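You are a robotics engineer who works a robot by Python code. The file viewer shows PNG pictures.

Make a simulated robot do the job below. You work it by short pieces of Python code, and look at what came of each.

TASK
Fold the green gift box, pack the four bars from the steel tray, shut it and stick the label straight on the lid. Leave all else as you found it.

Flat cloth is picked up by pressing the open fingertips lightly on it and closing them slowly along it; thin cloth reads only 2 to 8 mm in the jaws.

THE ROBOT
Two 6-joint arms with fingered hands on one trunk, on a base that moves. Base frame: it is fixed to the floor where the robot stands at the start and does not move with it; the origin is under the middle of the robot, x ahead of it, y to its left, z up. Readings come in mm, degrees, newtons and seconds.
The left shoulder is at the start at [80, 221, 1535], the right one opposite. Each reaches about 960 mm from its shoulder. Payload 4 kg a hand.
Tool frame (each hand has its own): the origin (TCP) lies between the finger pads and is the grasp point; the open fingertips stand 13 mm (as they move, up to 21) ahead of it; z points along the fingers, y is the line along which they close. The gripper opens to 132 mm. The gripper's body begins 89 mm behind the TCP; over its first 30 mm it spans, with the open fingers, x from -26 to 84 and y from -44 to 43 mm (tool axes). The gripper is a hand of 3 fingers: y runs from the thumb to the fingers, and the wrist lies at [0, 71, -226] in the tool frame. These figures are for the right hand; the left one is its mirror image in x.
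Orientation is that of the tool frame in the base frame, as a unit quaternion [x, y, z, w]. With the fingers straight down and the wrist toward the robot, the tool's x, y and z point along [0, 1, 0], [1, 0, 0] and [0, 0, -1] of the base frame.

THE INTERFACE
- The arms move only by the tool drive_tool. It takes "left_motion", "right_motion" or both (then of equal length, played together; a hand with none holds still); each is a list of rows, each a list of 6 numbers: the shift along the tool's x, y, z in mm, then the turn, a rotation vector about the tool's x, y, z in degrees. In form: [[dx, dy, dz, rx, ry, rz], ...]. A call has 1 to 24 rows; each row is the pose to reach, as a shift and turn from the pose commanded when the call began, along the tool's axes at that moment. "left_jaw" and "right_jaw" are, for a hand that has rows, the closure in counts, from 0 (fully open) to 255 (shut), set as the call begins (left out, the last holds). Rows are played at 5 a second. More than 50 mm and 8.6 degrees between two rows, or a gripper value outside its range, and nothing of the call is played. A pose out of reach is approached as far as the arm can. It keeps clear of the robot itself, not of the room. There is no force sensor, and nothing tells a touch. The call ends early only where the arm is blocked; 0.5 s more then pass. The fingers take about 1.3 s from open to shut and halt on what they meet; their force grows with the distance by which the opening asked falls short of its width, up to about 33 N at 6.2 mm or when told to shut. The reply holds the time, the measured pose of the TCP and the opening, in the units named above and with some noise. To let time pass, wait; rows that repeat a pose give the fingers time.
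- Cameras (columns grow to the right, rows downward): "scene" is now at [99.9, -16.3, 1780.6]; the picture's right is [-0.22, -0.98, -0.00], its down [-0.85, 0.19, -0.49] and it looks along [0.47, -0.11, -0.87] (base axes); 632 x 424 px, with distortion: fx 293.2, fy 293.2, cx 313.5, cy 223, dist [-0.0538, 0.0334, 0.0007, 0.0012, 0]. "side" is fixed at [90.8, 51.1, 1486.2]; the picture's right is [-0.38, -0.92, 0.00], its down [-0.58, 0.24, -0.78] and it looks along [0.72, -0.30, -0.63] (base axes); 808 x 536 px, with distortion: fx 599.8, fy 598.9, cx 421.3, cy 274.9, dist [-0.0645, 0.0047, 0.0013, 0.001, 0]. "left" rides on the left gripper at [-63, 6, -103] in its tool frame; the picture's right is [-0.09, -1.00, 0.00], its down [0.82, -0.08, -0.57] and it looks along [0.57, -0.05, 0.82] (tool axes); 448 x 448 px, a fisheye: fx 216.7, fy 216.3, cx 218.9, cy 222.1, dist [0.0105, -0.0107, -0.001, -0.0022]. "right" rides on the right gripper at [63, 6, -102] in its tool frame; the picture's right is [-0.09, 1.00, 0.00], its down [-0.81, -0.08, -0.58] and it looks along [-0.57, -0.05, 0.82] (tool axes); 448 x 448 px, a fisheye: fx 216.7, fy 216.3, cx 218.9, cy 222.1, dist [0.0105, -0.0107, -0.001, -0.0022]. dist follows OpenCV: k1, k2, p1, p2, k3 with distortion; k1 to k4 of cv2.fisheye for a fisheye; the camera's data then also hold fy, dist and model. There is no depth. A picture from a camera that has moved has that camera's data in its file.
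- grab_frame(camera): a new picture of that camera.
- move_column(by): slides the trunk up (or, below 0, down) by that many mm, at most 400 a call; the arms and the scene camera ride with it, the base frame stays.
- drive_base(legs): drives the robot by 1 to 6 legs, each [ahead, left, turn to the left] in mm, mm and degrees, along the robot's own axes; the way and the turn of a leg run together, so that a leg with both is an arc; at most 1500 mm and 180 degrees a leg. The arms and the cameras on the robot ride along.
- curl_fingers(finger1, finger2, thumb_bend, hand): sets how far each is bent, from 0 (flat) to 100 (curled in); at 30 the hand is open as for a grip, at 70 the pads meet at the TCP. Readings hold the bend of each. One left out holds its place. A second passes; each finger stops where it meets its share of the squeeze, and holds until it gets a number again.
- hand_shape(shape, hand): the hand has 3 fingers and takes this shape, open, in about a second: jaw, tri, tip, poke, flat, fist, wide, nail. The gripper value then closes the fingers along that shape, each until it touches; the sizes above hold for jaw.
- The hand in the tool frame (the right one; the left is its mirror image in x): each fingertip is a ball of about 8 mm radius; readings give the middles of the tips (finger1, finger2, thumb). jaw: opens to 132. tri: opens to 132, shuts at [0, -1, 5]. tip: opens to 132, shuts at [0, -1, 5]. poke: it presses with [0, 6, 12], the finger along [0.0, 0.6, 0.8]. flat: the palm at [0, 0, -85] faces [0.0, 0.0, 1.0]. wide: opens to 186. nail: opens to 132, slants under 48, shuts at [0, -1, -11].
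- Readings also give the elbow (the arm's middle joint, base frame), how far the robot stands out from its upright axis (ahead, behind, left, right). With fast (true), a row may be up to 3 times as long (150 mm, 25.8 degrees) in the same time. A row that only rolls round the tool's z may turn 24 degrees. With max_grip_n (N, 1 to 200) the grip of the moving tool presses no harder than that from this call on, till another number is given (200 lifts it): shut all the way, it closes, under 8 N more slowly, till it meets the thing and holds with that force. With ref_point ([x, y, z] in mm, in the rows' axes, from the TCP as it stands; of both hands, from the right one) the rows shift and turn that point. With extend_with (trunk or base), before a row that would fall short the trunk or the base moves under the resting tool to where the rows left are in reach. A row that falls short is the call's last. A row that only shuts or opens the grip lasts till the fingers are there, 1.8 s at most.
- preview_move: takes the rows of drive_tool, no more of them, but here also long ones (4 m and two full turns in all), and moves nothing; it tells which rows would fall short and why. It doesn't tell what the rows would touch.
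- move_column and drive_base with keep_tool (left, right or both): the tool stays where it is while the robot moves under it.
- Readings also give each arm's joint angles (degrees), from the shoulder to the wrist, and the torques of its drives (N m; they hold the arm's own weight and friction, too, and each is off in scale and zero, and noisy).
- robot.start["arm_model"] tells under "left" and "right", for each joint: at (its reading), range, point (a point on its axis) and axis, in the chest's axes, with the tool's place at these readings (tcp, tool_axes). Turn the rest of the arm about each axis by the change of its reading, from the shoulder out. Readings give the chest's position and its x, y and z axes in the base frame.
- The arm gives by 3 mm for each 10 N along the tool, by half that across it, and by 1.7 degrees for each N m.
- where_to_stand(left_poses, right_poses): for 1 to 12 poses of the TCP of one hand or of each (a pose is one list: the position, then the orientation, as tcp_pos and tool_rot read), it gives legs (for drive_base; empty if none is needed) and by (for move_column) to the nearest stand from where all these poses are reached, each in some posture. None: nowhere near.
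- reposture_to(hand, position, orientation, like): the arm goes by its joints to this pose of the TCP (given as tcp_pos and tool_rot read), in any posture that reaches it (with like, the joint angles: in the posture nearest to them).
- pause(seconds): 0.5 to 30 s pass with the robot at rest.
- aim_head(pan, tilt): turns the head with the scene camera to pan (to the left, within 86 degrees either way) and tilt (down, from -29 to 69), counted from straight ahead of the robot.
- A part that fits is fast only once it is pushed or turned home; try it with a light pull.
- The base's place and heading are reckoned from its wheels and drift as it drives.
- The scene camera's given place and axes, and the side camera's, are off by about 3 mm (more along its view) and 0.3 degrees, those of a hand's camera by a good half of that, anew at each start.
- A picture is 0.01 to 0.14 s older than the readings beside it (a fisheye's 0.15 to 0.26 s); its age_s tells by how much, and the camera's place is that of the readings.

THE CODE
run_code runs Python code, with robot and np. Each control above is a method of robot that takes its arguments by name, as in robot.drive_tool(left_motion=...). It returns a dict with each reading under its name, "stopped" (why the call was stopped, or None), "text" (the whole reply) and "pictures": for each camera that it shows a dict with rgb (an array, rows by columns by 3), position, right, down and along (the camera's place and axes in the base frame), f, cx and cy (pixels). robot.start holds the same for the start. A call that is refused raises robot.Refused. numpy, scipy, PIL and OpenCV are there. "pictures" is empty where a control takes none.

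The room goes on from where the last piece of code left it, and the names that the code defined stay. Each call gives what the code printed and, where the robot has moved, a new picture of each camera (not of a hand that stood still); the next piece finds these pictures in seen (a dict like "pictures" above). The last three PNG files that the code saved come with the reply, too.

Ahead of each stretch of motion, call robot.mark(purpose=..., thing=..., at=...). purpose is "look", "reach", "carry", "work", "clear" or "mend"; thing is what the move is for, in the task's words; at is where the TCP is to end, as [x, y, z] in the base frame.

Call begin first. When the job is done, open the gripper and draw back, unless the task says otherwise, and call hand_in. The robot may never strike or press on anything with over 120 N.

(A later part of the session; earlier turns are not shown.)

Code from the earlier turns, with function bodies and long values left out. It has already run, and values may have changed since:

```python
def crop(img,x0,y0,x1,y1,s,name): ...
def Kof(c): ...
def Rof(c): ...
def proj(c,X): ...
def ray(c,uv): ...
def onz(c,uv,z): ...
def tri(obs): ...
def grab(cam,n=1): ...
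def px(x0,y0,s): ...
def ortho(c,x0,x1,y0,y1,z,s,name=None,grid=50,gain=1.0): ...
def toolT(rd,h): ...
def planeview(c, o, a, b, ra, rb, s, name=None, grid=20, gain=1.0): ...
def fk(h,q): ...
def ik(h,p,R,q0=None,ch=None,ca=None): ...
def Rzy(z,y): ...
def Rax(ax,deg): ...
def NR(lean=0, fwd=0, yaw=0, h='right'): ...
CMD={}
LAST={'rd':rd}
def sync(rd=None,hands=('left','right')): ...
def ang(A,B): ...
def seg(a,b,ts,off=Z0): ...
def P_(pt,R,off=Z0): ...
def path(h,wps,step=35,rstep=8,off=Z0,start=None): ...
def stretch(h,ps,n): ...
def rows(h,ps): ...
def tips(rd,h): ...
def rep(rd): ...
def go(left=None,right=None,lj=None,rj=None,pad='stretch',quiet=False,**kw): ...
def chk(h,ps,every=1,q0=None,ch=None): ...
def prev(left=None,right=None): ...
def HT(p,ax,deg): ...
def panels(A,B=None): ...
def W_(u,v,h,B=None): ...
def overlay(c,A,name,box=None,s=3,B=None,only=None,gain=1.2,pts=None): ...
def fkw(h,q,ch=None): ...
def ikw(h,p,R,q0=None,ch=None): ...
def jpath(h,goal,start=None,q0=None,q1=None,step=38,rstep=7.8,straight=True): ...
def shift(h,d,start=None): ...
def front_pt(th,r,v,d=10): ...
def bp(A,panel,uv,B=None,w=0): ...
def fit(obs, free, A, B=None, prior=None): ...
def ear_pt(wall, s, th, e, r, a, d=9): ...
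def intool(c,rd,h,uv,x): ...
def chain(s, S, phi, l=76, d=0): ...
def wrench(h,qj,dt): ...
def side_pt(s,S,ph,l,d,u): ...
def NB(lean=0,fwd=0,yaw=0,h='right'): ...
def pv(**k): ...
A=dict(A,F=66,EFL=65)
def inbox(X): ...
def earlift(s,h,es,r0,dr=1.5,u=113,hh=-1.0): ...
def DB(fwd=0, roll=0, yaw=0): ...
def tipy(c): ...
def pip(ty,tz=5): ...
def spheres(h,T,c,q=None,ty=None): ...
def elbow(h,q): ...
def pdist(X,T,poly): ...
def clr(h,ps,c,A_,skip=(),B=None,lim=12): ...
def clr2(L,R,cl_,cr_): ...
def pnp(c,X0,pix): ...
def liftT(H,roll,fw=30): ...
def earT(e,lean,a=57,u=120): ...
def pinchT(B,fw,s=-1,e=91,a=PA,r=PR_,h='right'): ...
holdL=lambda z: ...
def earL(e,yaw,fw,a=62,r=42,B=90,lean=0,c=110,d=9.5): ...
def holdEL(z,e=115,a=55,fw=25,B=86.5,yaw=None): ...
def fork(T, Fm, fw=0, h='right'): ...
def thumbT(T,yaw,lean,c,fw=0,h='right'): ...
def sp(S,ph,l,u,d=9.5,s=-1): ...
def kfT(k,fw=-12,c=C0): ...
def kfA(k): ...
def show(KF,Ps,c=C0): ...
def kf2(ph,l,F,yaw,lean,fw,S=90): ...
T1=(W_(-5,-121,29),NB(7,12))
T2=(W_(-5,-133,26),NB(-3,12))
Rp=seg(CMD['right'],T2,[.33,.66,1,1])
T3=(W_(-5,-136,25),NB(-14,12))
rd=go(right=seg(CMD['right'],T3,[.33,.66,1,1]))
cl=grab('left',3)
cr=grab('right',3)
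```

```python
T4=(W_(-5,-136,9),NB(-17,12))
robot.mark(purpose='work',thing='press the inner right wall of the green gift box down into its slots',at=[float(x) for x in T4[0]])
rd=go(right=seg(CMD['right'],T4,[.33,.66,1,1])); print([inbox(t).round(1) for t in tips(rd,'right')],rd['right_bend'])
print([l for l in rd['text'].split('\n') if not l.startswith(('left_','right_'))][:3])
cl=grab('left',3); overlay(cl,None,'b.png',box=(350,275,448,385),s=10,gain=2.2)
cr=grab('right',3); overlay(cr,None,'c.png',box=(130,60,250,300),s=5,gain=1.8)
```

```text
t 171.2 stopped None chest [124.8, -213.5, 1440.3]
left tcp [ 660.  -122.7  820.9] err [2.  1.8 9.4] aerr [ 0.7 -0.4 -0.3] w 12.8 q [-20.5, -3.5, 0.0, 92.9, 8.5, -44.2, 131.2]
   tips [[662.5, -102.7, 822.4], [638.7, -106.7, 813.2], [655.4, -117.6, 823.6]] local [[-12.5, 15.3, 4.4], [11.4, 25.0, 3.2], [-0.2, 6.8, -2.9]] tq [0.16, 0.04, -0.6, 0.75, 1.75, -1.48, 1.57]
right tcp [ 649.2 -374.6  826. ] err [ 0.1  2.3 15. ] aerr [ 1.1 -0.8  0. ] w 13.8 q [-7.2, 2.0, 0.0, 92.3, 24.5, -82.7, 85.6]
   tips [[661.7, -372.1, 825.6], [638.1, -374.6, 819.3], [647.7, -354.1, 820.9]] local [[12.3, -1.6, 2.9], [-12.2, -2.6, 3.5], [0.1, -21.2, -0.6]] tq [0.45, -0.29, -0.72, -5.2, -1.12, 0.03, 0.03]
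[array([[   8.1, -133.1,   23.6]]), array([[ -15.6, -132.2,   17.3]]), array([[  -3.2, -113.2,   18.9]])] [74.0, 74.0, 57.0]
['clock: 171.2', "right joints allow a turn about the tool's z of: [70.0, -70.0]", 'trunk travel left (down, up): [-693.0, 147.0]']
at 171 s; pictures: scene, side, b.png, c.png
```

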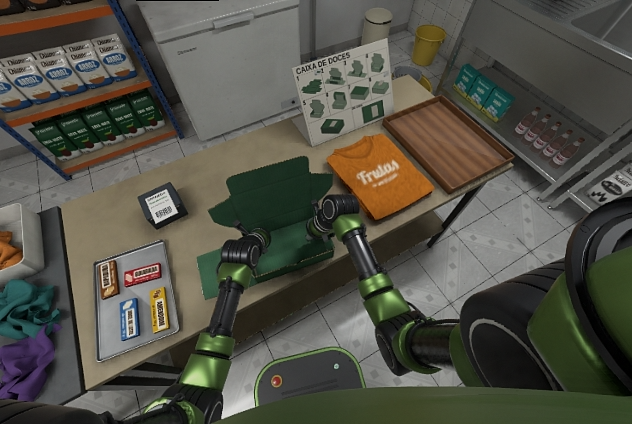

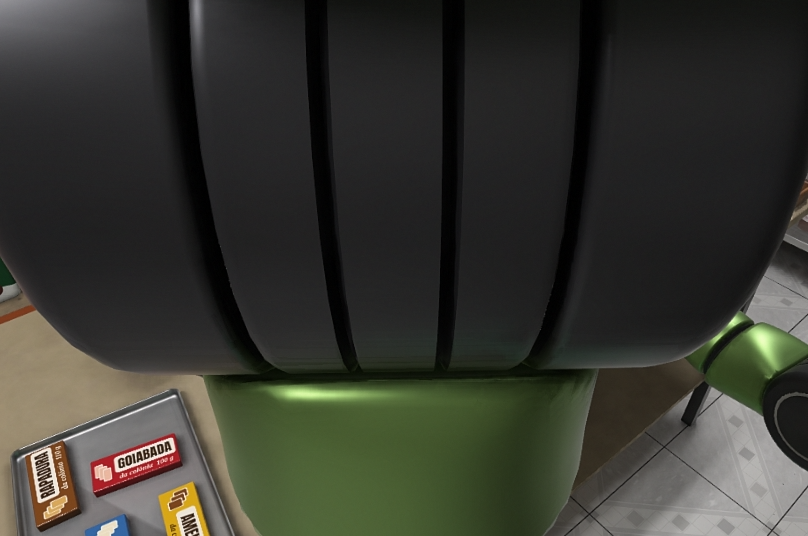

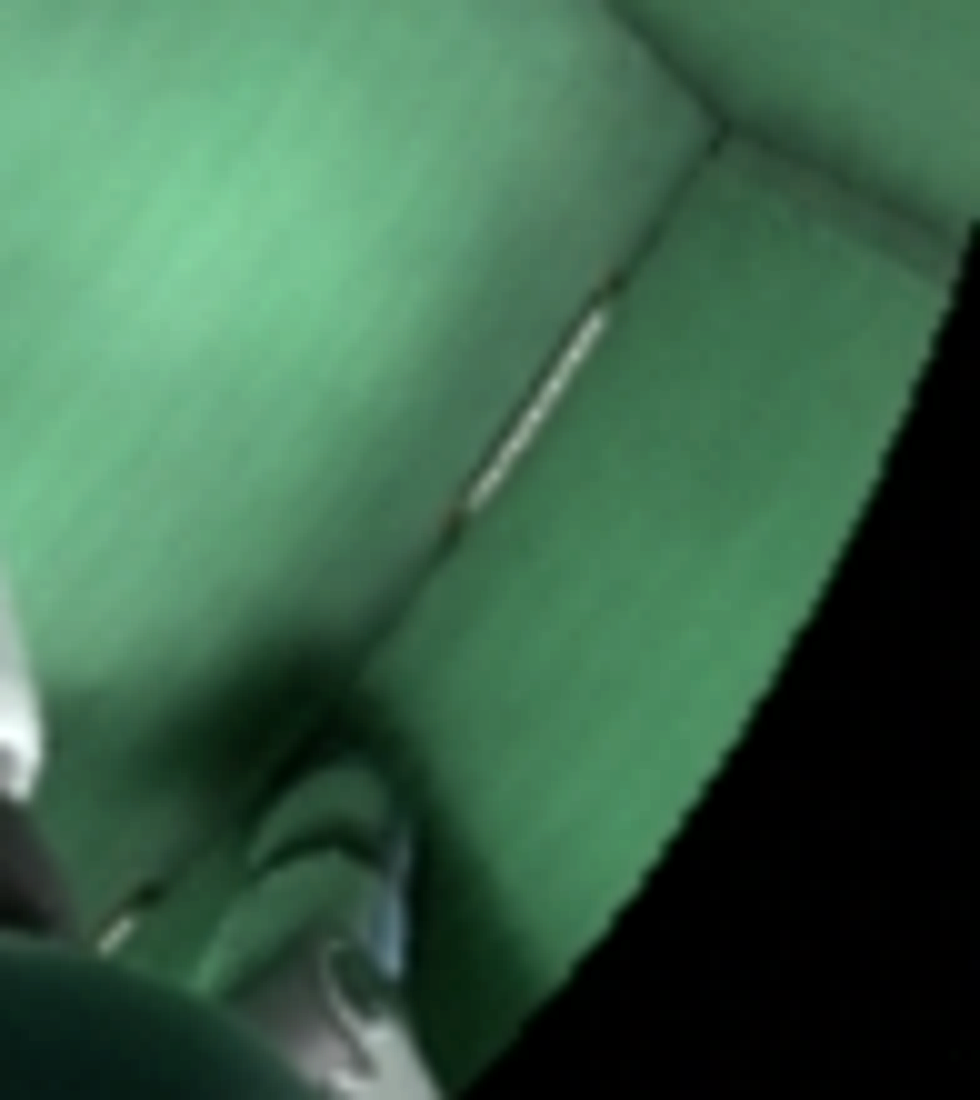

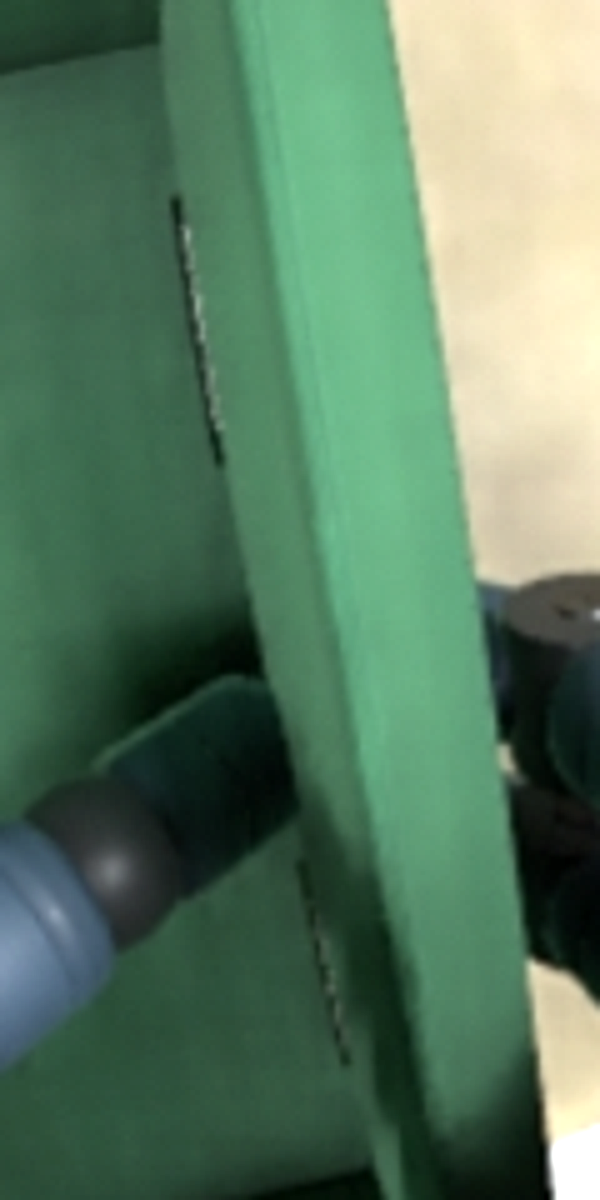

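```python
T5=(W_(-5,-134,22),NB(-17,12))
robot.mark(purpose='work',thing='check that the right wall of the green gift box holds',at=[float(x) for x in T5[0]])
rd=go(right=seg(CMD['right'],T5,[.5,1]))
rd=robot.curl_fingers(thumb_bend=50,hand='right'); LAST['rd']=rd; rep(rd); print([inbox(t).round(1) for t in tips(rd,'right')],rd['right_bend'])
print([l for l in rd['text'].split('\n') if not l.startswith(('left_','right_'))][:3])
cl=grab('left',3); overlay(cl,None,'b.png',box=(350,275,448,385),s=10,gain=2.2)
cr=grab('right',3); overlay(cr,None,'c.png',box=(130,60,250,300),s=5,gain=1.8)
```

```text
t 172.0 stopped None chest [128.8, -215.2, 1439.4]
left tcp [ 660.3 -122.8  820.7] err [2.3 1.7 9.2] aerr [ 0.7  0.2 -0.3] w 12.9 q [-20.6, -3.6, 0.0, 93.4, 8.3, -44.8, 131.6]
   tips [[662.8, -102.8, 822.2], [638.9, -106.9, 813.3], [655.7, -117.8, 823.5]] local [[-12.5, 15.3, 4.4], [11.4, 25.0, 3.2], [-0.2, 6.8, -2.9]] tq [0.12, 0.42, -0.58, 0.45, 1.39, -0.92, 1.36]
right tcp [ 648.4 -373.9  827.8] err [-0.4  1.   3.8] aerr [ 0.9 -0.3  0. ] w 13.3 q [-7.5, 1.9, 0.0, 93.1, 24.1, -83.5, 86.4]
   tips [[660.9, -371.4, 827.3], [637.7, -375.1, 821.4], [646.3, -352.8, 822.8]] local [[12.3, -1.6, 2.9], [-11.9, -1.4, 3.7], [-0.3, -21.8, -1.0]] tq [0.61, 9.23, -0.62, 4.43, -0.88, 0.08, -0.05]
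t 173.4 stopped None chest [128.7, -214.4, 1439.4]
left tcp [ 660.8 -126.   818.7] err [ 2.8 -1.5  7.2] aerr [ 0.6  0.2 -0.1] w 12.8 q [-20.7, -3.6, 0.0, 93.4, 8.2, -44.8, 131.9]
   tips [[663.2, -106.0, 820.2], [639.4, -110.2, 811.2], [656.2, -121.0, 821.5]] local [[-12.5, 15.3, 4.4], [11.4, 25.0, 3.2], [-0.2, 6.8, -2.9]] tq [3.06, 0.84, -0.5, -0.39, 0.52, -0.85, 0.87]
right tcp [ 648.6 -373.3  825. ] err [-0.2  1.6  1. ] aerr [0.3 0.1 0. ] w 9.6 q [-7.8, 2.1, 0.0, 92.4, 23.6, -83.3, 86.7]
   tips [[661.3, -374.6, 822.5], [638.2, -376.4, 816.7], [646.9, -354.1, 820.8]] local [[11.6, 1.5, 5.7], [-12.2, -0.1, 6.1], [0.1, -19.7, -1.4]] tq [2.76, 10.79, -0.71, 5.8, -1.69, -0.03, -0.02]
[array([[   7.4, -135.5,   20.5]]), array([[ -15.7, -134. ,   14.7]]), array([[  -4. , -113.1,   18.8]])] [73.0, 72.0, 58.0]
['clock: 173.4', 'trunk travel left (down, up): [-693.0, 147.0]', 'robot x, y, heading: [132.4, -214.1, -0.0]']
at 173 s; pictures: scene, right, side, b.png, c.png
```

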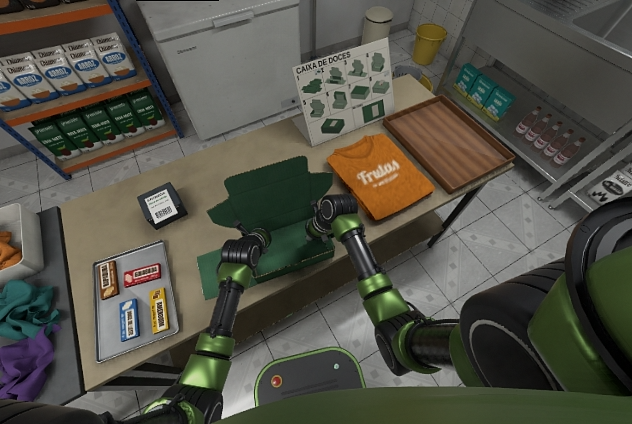

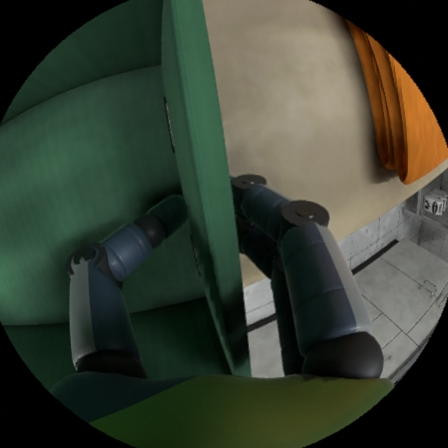

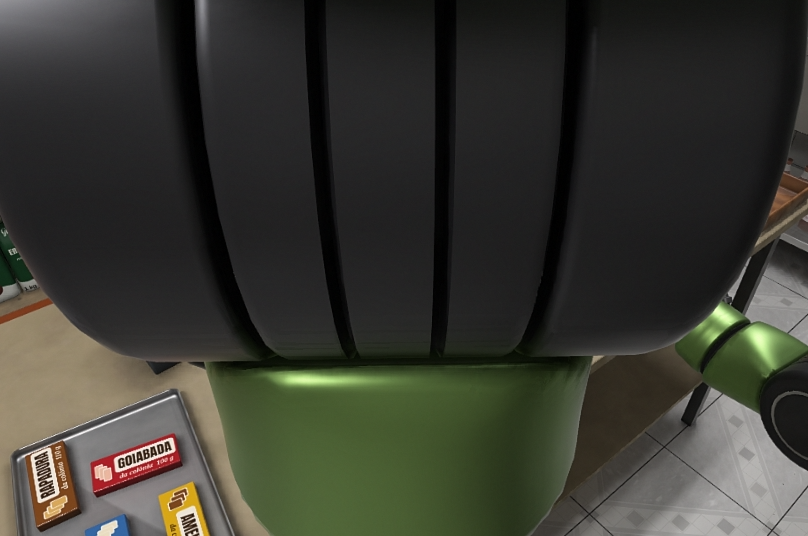

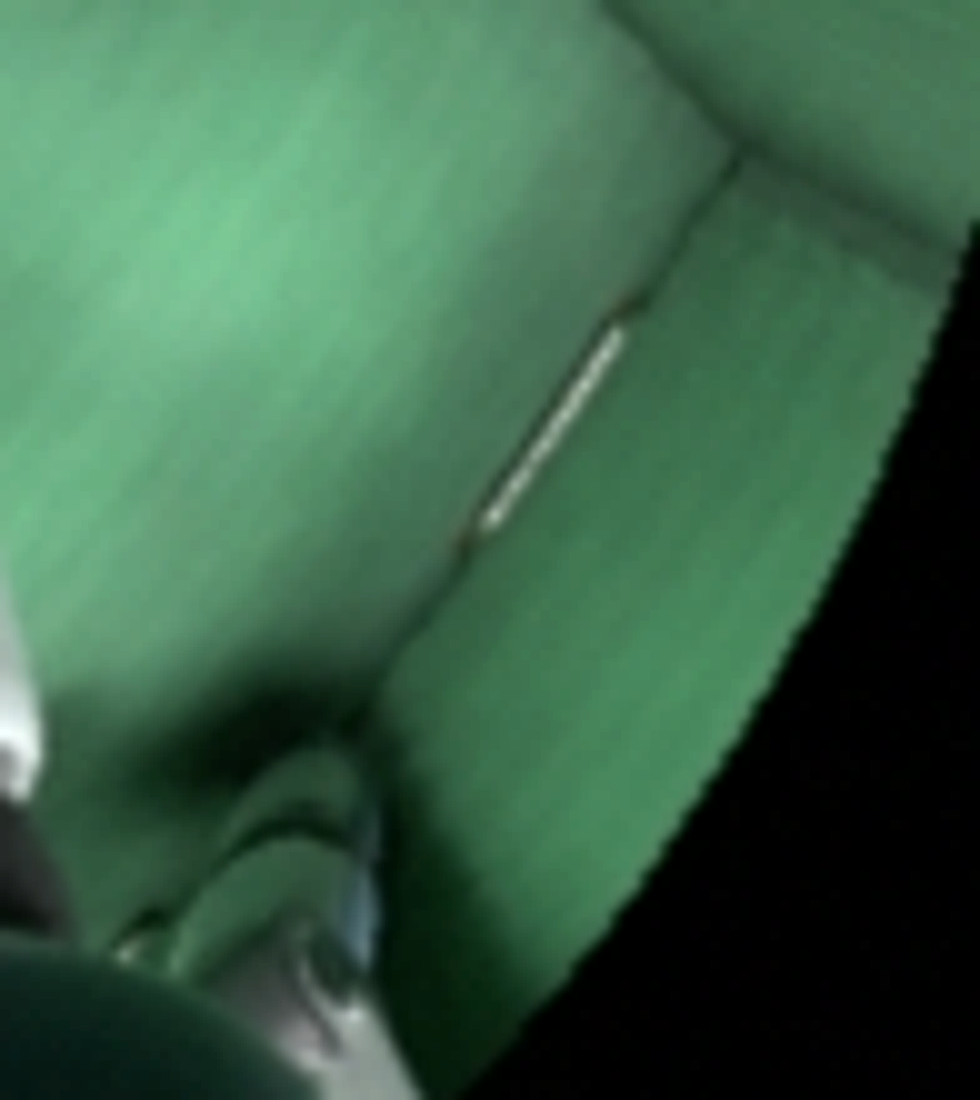

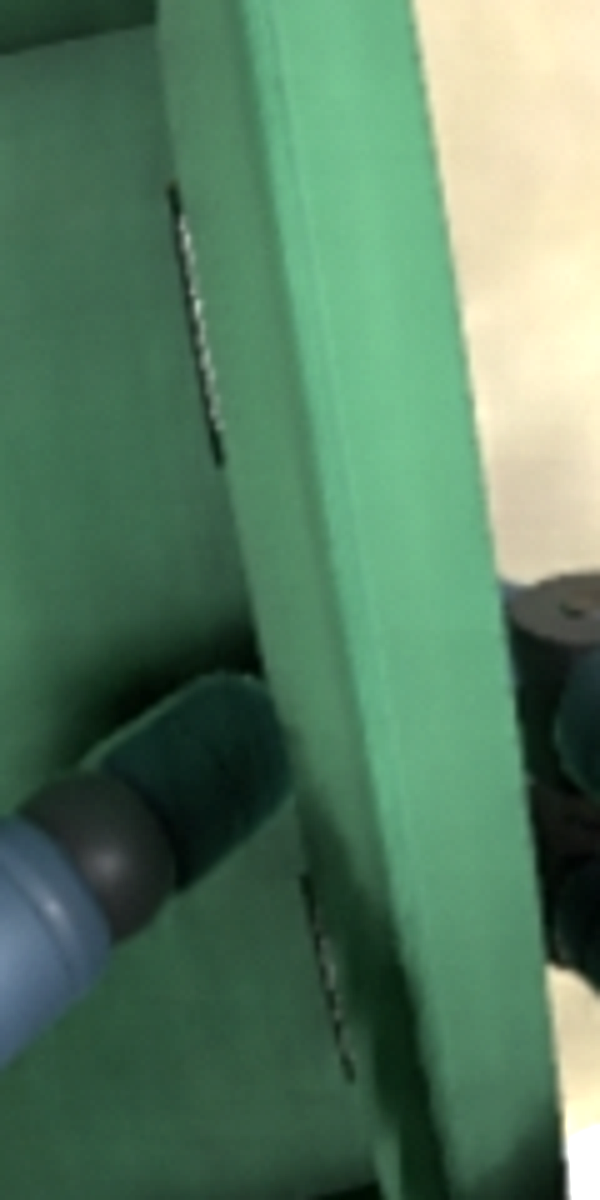

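```python
rd=robot.curl_fingers(thumb_bend=42,hand='right'); LAST['rd']=rd; rep(rd); print([inbox(t).round(1) for t in tips(rd,'right')],rd['right_bend'])
cl=grab('left',3); overlay(cl,None,'b.png',box=(350,275,448,385),s=10,gain=2.2)
cr=grab('right',3); overlay(cr,None,'c.png',box=(110,60,250,300),s=5,gain=1.8)
```

```text
t 174.9 stopped None chest [130.4, -214.5, 1440.3]
left tcp [ 660.8 -126.4  818.7] err [ 2.8 -1.9  7.2] aerr [ 0.7  0.2 -0.2] w 12.8 q [-20.7, -3.6, 0.0, 93.5, 8.2, -44.8, 131.8]
   tips [[662.5, -106.9, 820.7], [639.4, -110.5, 811.3], [656.2, -121.4, 821.5]] local [[-11.9, 15.3, 3.6], [11.4, 25.0, 3.2], [-0.2, 6.8, -2.9]] tq [2.71, 0.45, -0.69, 0.03, 0.98, -0.82, 1.16]
right tcp [ 648.  -374.5  823.6] err [-0.8  0.4 -0.4] aerr [ 1.1  0.2 -0. ] w 15.2 q [-7.2, 2.1, 0.0, 92.5, 24.4, -83.6, 86.2]
   tips [[660.9, -376.2, 821.8], [637.9, -378.9, 815.8], [646.7, -351.0, 813.9]] local [[11.9, 2.1, 5.1], [-12.0, 1.4, 6.1], [-0.2, -25.3, 3.1]] tq [0.35, 10.74, -0.44, 5.99, -0.15, 0.09, -0.08]
[array([[   6.8, -137. ,   19.8]]), array([[ -16.4, -136.5,   13.8]]), array([[  -3.8, -110. ,   11.9]])] [72.0, 72.0, 58.0]
at 176 s; pictures: scene, right, side, b.png, c.png
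```

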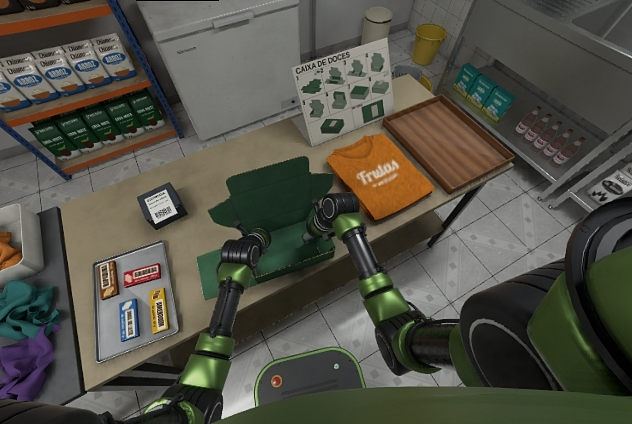

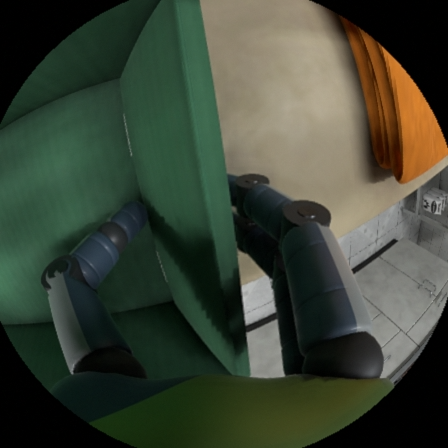

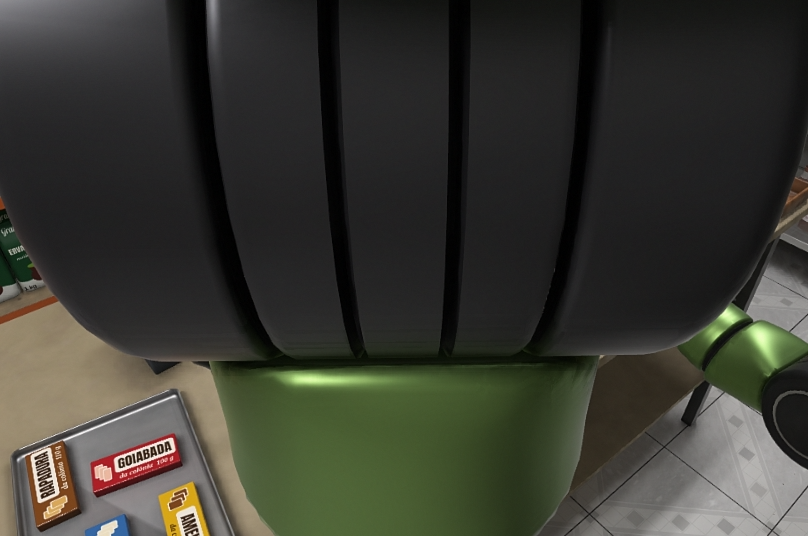

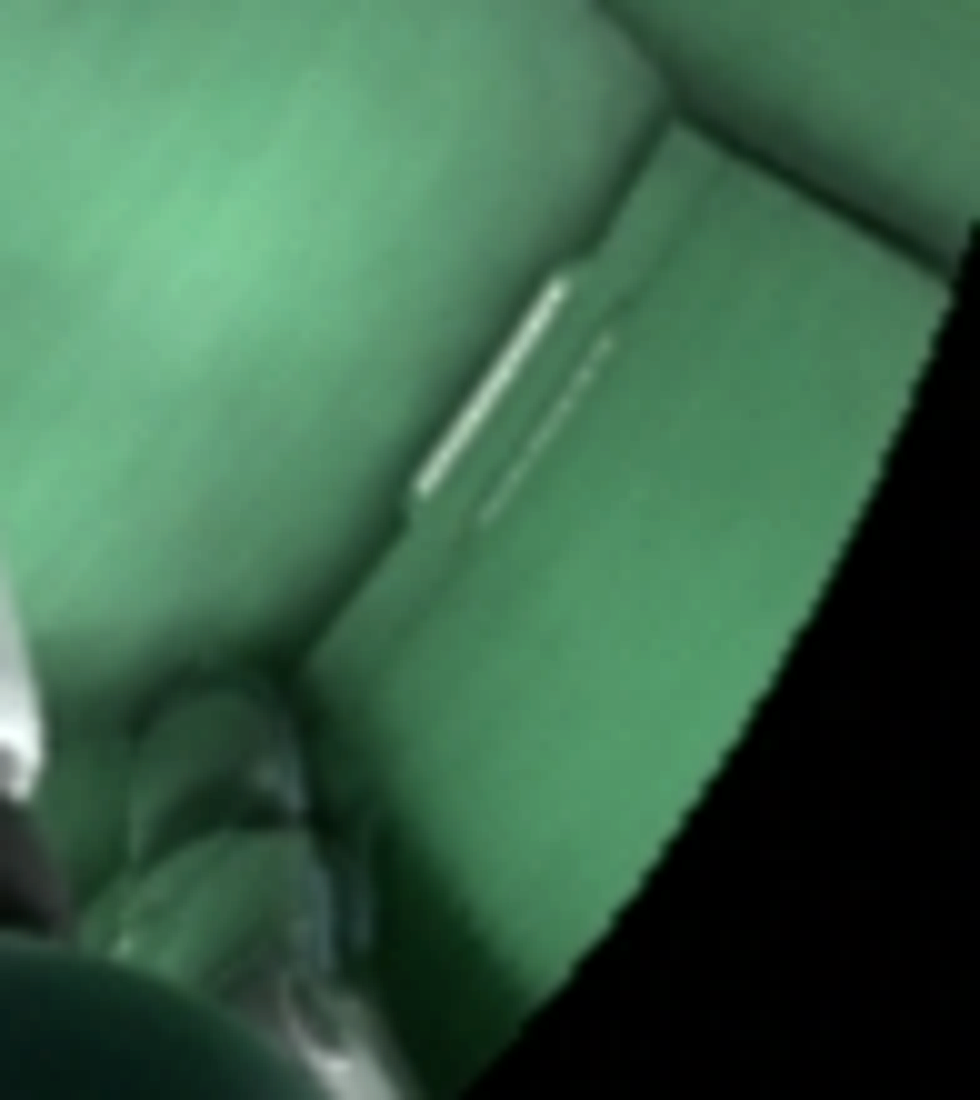

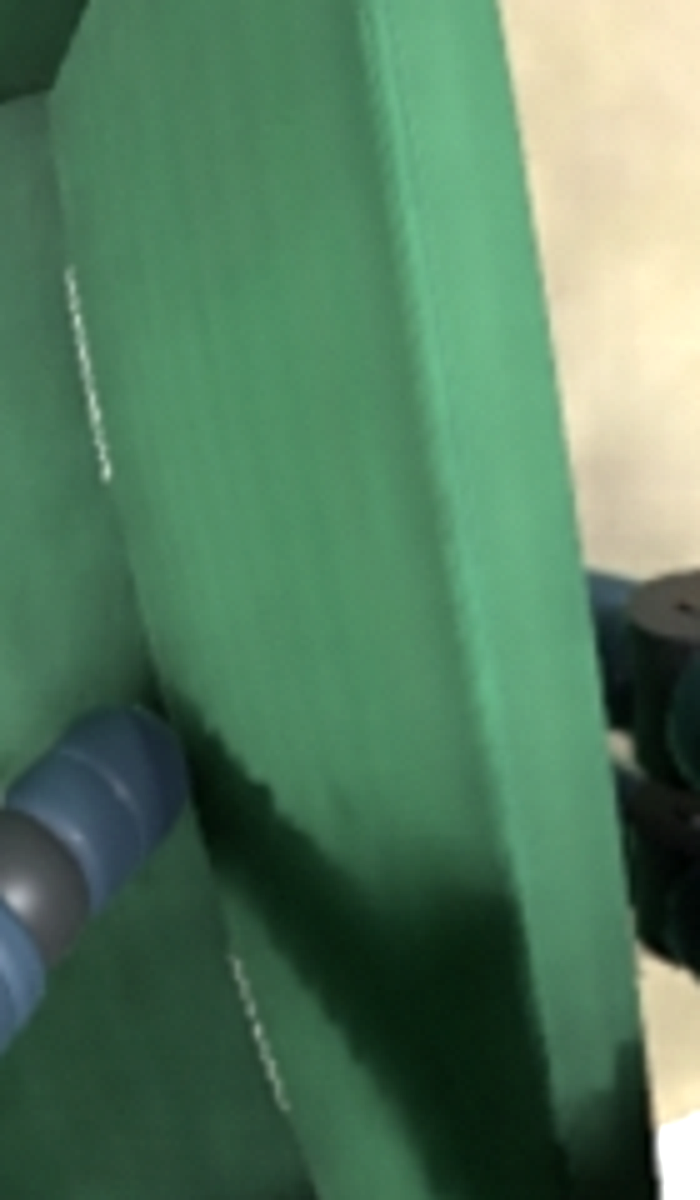

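```python
rd=robot.pause(seconds=.5); LAST['rd']=rd; print(rd['right_fingertips'],rd['right_bend'],[inbox(t).round(1) for t in tips(rd,'right')])
ty=(rd['right_fingertips'][0][1],-rd['right_fingertips'][2][1])
def palmT(h,u=44,v=-135,fw=48,lean=0): return (W_(u,v,h),NB(lean,fw))
Rp=path('right',[(W_(10,-135,40),NB(-8,24)),palmT(47)],step=20)
chk('right',Rp+[palmT(15)])
for T in Rp+[palmT(30)]:
    S,N=spheres('right',T,0,ty=ty); PP=panels(dict(A,PR=76,IR=76,F=85))
    d={n:(pdist(S[:,:3],*PP[n])-S[:,3]-1.5) for n in('F','B','SR','PR','IR','DR','L','base')}
    print({n:(round(float(x.min()),1),N[x.argmin()]) for n,x in d.items() if x.min()<8})
pv(right=Rp+[palmT(15)])
```

```text
[[12.3, 1.9, 6.4], [-12.5, 2.3, 6.7], [0.1, -40.1, 6.1]] [72.0, 72.0, 54.0] [array([[   7.4, -136.8,   24.9]]), array([[ -16.8, -137.1,   19.4]]), array([[ -2.1, -96.1,  11.8]])]
right 7 rows; worst 0.0 qmin [ -4.8  -5.7   0.   84.3  29.1 -80.   36.2] qmax [  4.5   0.3   0.   95.9  60.2 -60.2  80.4] end [  4.5  -4.6   0.   84.3  60.2 -60.2  36.2]
{'SR': (1.9, 'f10'), 'IR': (-8.5, 'th1')}
{'SR': (2.1, 'f10'), 'IR': (-5.9, 'th0')}
{'SR': (1.8, 'f10'), 'IR': (-7.8, 'th0')}
{'SR': (1.7, 'f10'), 'IR': (-9.4, 'th0')}
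{'SR': (1.5, 'f10'), 'IR': (-7.6, 'th0')}
{'SR': (1.4, 'f10'), 'IR': (-5.9, 'th0')}
{'SR': (-4.8, 'palm'), 'PR': (-7.9, 'palm'), 'IR': (-7.9, 'palm')}
every row is in reach
at 176 s; pictures: scene, right, side
```

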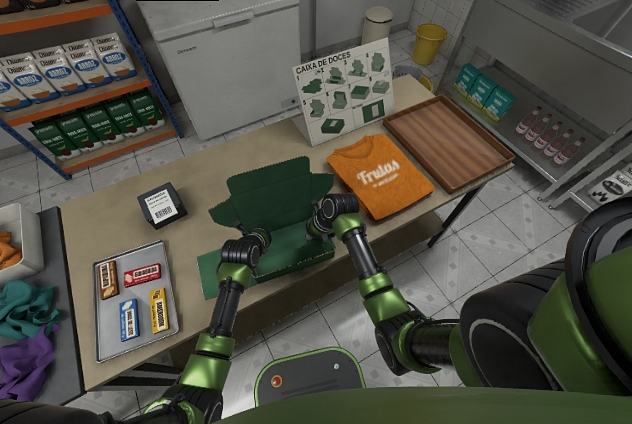

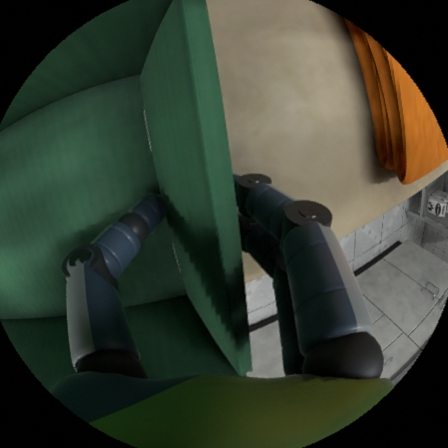

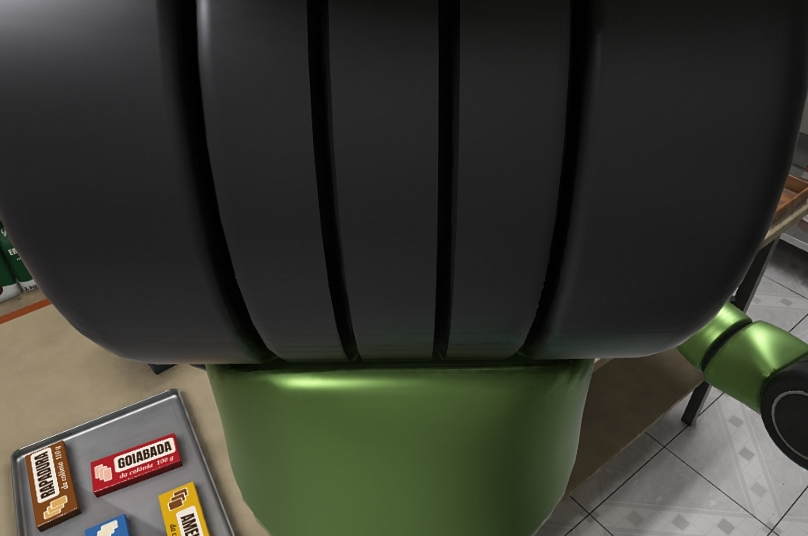

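```python
robot.mark(purpose='work',thing='press the top of the right wall of the green gift box down',at=[float(x) for x in palmT(28)[0]])
Rp=path('right',[(W_(10,-134,38),NB(-8,24)),palmT(46,v=-134)],step=20)+[palmT(38,v=-134),palmT(31,v=-134),palmT(27,v=-134)]
rd=go(right=Rp); print([inbox(t).round(1) for t in tips(rd,'right')],rd['right_bend'])
cl=grab('left',3); overlay(cl,None,'b.png',box=(350,275,448,385),s=10,gain=2.2)
cr=grab('right',2); overlay(cr,None,'c.png',s=2,gain=1.6)
```

```text
t 178.8 stopped None chest [129.2, -214.3, 1440.0]
left tcp [ 661.  -126.4  818.7] err [ 3.  -1.9  7.2] aerr [ 0.6 -0.  -0.1] w 12.7 q [-20.6, -3.6, 0.0, 93.3, 8.3, -44.6, 131.8]
   tips [[662.7, -106.9, 820.7], [639.6, -110.5, 811.1], [656.6, -122.3, 821.7]] local [[-11.9, 15.3, 3.6], [11.4, 25.0, 3.2], [0.0, 5.9, -3.3]] tq [1.86, 0.35, -0.67, 0.34, 0.7, -1.16, 1.13]
right tcp [ 695.7 -367.8  830. ] err [-1.7  0.3  1. ] aerr [0.5 0.6 0.4] w 30.0 q [4.5, -5.4, 0.0, 88.2, 58.8, -62.4, 39.5]
   tips [[706.7, -368.2, 835.1], [692.5, -370.0, 817.0], [695.8, -326.5, 825.7]] local [[11.1, 1.9, 4.5], [-11.9, 1.8, 6.2], [0.7, -40.8, 7.7]] tq [1.79, 6.42, -0.53, 3.34, -0.68, 0.98, 0.01]
[array([[  53.2, -135.3,   33.1]]), array([[  38.9, -135.2,   15. ]]), array([[ 48.3, -92.6,  23.7]])] [72.0, 72.0, 55.0]
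at 179 s; pictures: scene, right, side, b.png, c.png
```

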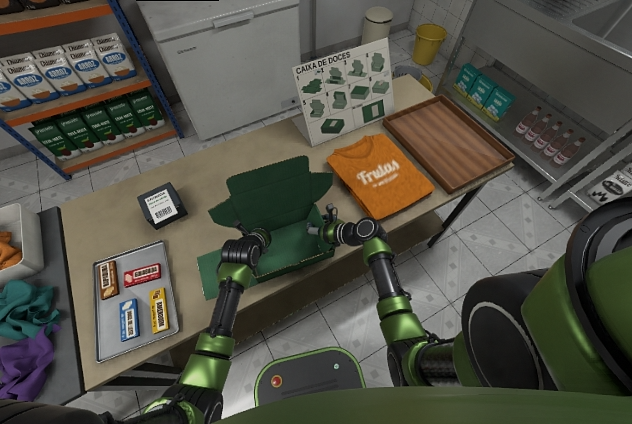

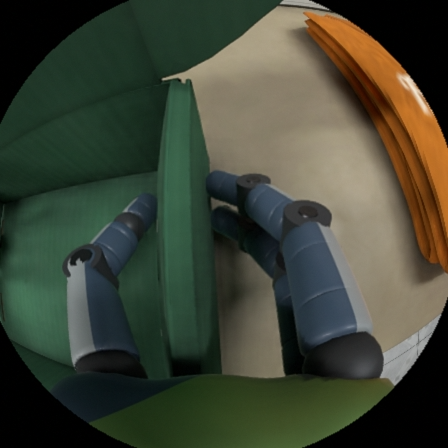

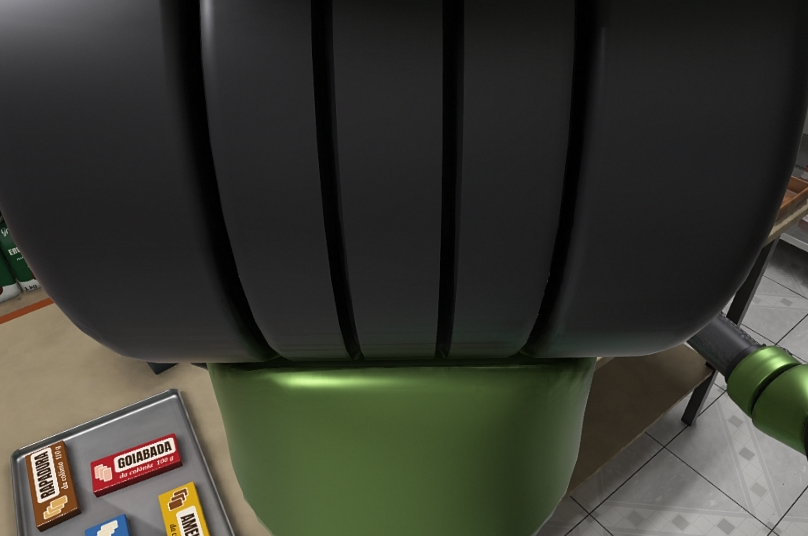

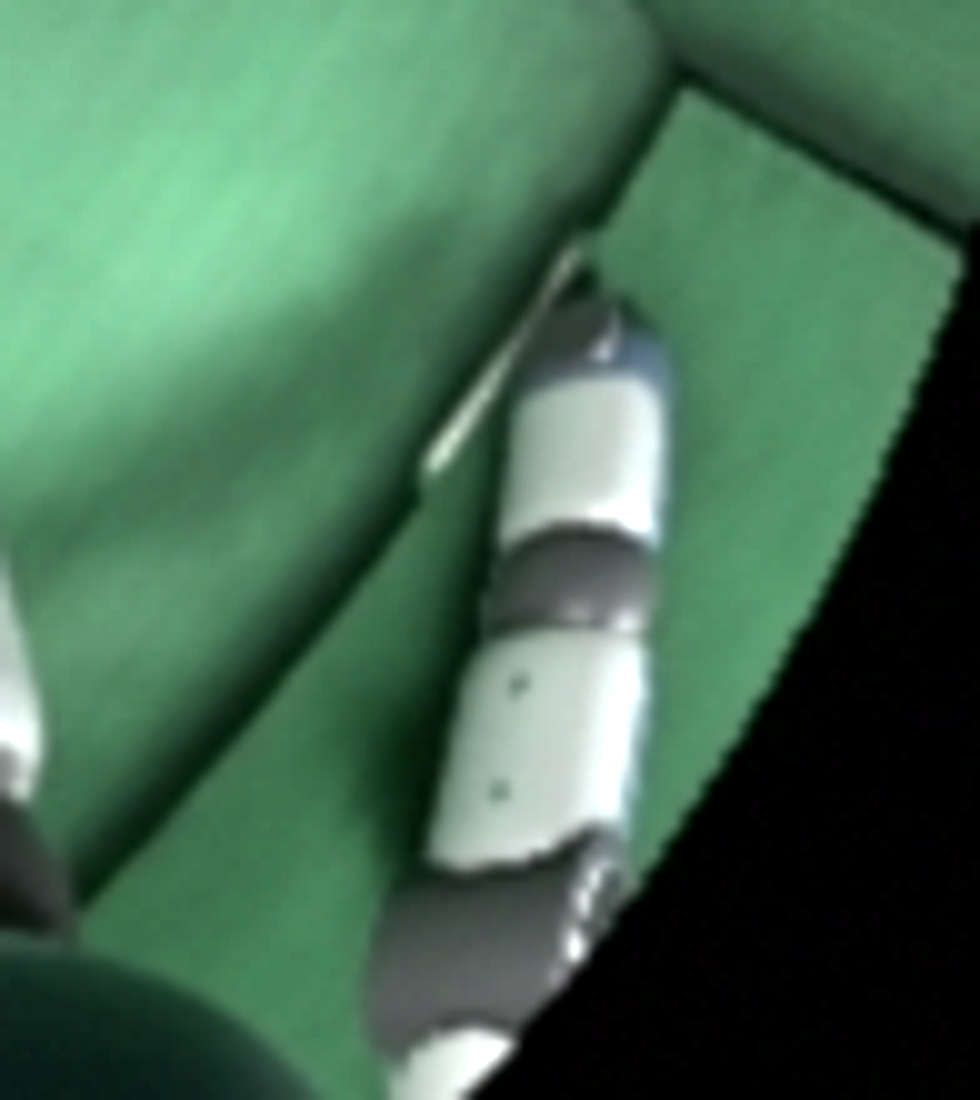

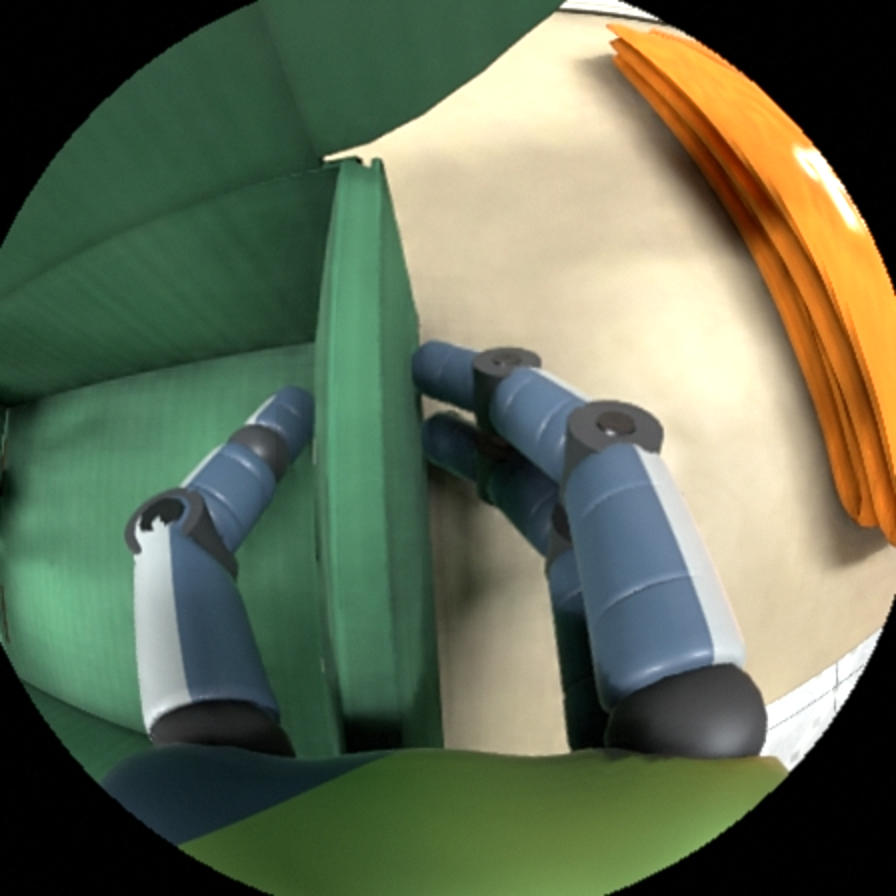

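```python
rd=go(right=[palmT(22,v=-134,fw=49),palmT(17,v=-134,fw=50)]); print([inbox(t).round(1) for t in tips(rd,'right')],rd['right_bend'])
cl=grab('left',2); overlay(cl,None,'a.png',box=(350,275,448,385),s=8,gain=2.2)
rd=go(right=[CMD['right']]*10,rj=255); print([inbox(t).round(1) for t in tips(rd,'right')],rd['right_bend'])
print([l for l in rd['text'].split('\n') if not l.startswith(('left_','right_'))][:3])
cl=grab('left',3); overlay(cl,None,'b.png',box=(350,275,448,385),s=10,gain=2.2)
cr=grab('right',2); overlay(cr,None,'c.png',s=2,gain=1.6)
```

```text
t 179.9 stopped None chest [128.0, -214.6, 1440.0]
left tcp [ 660.9 -126.4  818.7] err [ 2.9 -1.9  7.2] aerr [ 0.5 -0.1 -0.2] w 12.7 q [-20.6, -3.6, 0.0, 93.2, 8.3, -44.6, 131.7]
   tips [[662.6, -106.9, 820.7], [639.6, -110.5, 811.1], [656.5, -122.3, 821.7]] local [[-11.9, 15.3, 3.6], [11.4, 25.0, 3.2], [0.0, 5.9, -3.3]] tq [1.05, 0.66, -0.7, 0.22, 1.15, -1.18, 1.3]
right tcp [ 698.5 -371.6  824.6] err [ 1.1 -3.5  5.6] aerr [0.6 1.6 0.7] w 28.3 q [5.3, -5.0, 0.0, 86.0, 60.8, -62.1, 36.2]
   tips [[710.6, -370.5, 830.3], [694.7, -372.7, 811.6], [698.4, -329.2, 819.4]] local [[12.3, 0.7, 5.3], [-12.3, 0.7, 5.7], [-0.2, -41.8, 8.6]] tq [-1.15, 2.39, -0.48, -0.06, -0.81, -0.23, 0.08]
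[array([[  56.8, -138.3,   28.3]]), array([[  40.8, -138.2,    9.6]]), array([[ 50.4, -95.7,  17.4]])] [72.0, 72.0, 40.0]
t 182.2 stopped None chest [128.7, -216.3, 1440.7]
left tcp [ 660.9 -126.4  818.6] err [ 2.9 -1.9  7.1] aerr [ 0.7  0.1 -0.3] w 12.7 q [-20.5, -3.6, 0.0, 93.3, 8.3, -44.7, 131.7]
   tips [[662.7, -106.9, 820.6], [639.6, -110.5, 811.1], [656.8, -121.6, 821.4]] local [[-11.9, 15.3, 3.6], [11.4, 25.0, 3.2], [-0.5, 6.3, -2.8]] tq [0.38, 0.89, -0.64, 0.17, 1.43, -0.92, 1.29]
right tcp [ 699.3 -373.3  822.4] err [ 1.9 -5.2  3.4] aerr [ 0.   1.2 -0.3] w 14.1 q [4.9, -5.3, 0.0, 86.1, 60.3, -60.6, 36.4]
   tips [[707.6, -366.3, 830.1], [692.8, -368.5, 811.1], [696.7, -347.2, 821.3]] local [[11.8, -5.9, 1.8], [-12.3, -5.6, 3.1], [-0.3, -26.2, 1.5]] tq [-5.28, 2.42, -0.44, 1.62, 0.58, -1.79, -0.12]
[array([[  54.4, -133.6,   28.1]]), array([[  39.5, -133.7,    9.1]]), array([[  46.3, -113.2,   19.3]])] [76.0, 76.0, 57.0]
['clock: 182.2', "right joints allow a turn about the tool's z of: [80.0, -260.0]", 'trunk travel left (down, up): [-693.0, 147.0]']
at 182 s; pictures: scene, right, side, a.png, b.png, c.png
```

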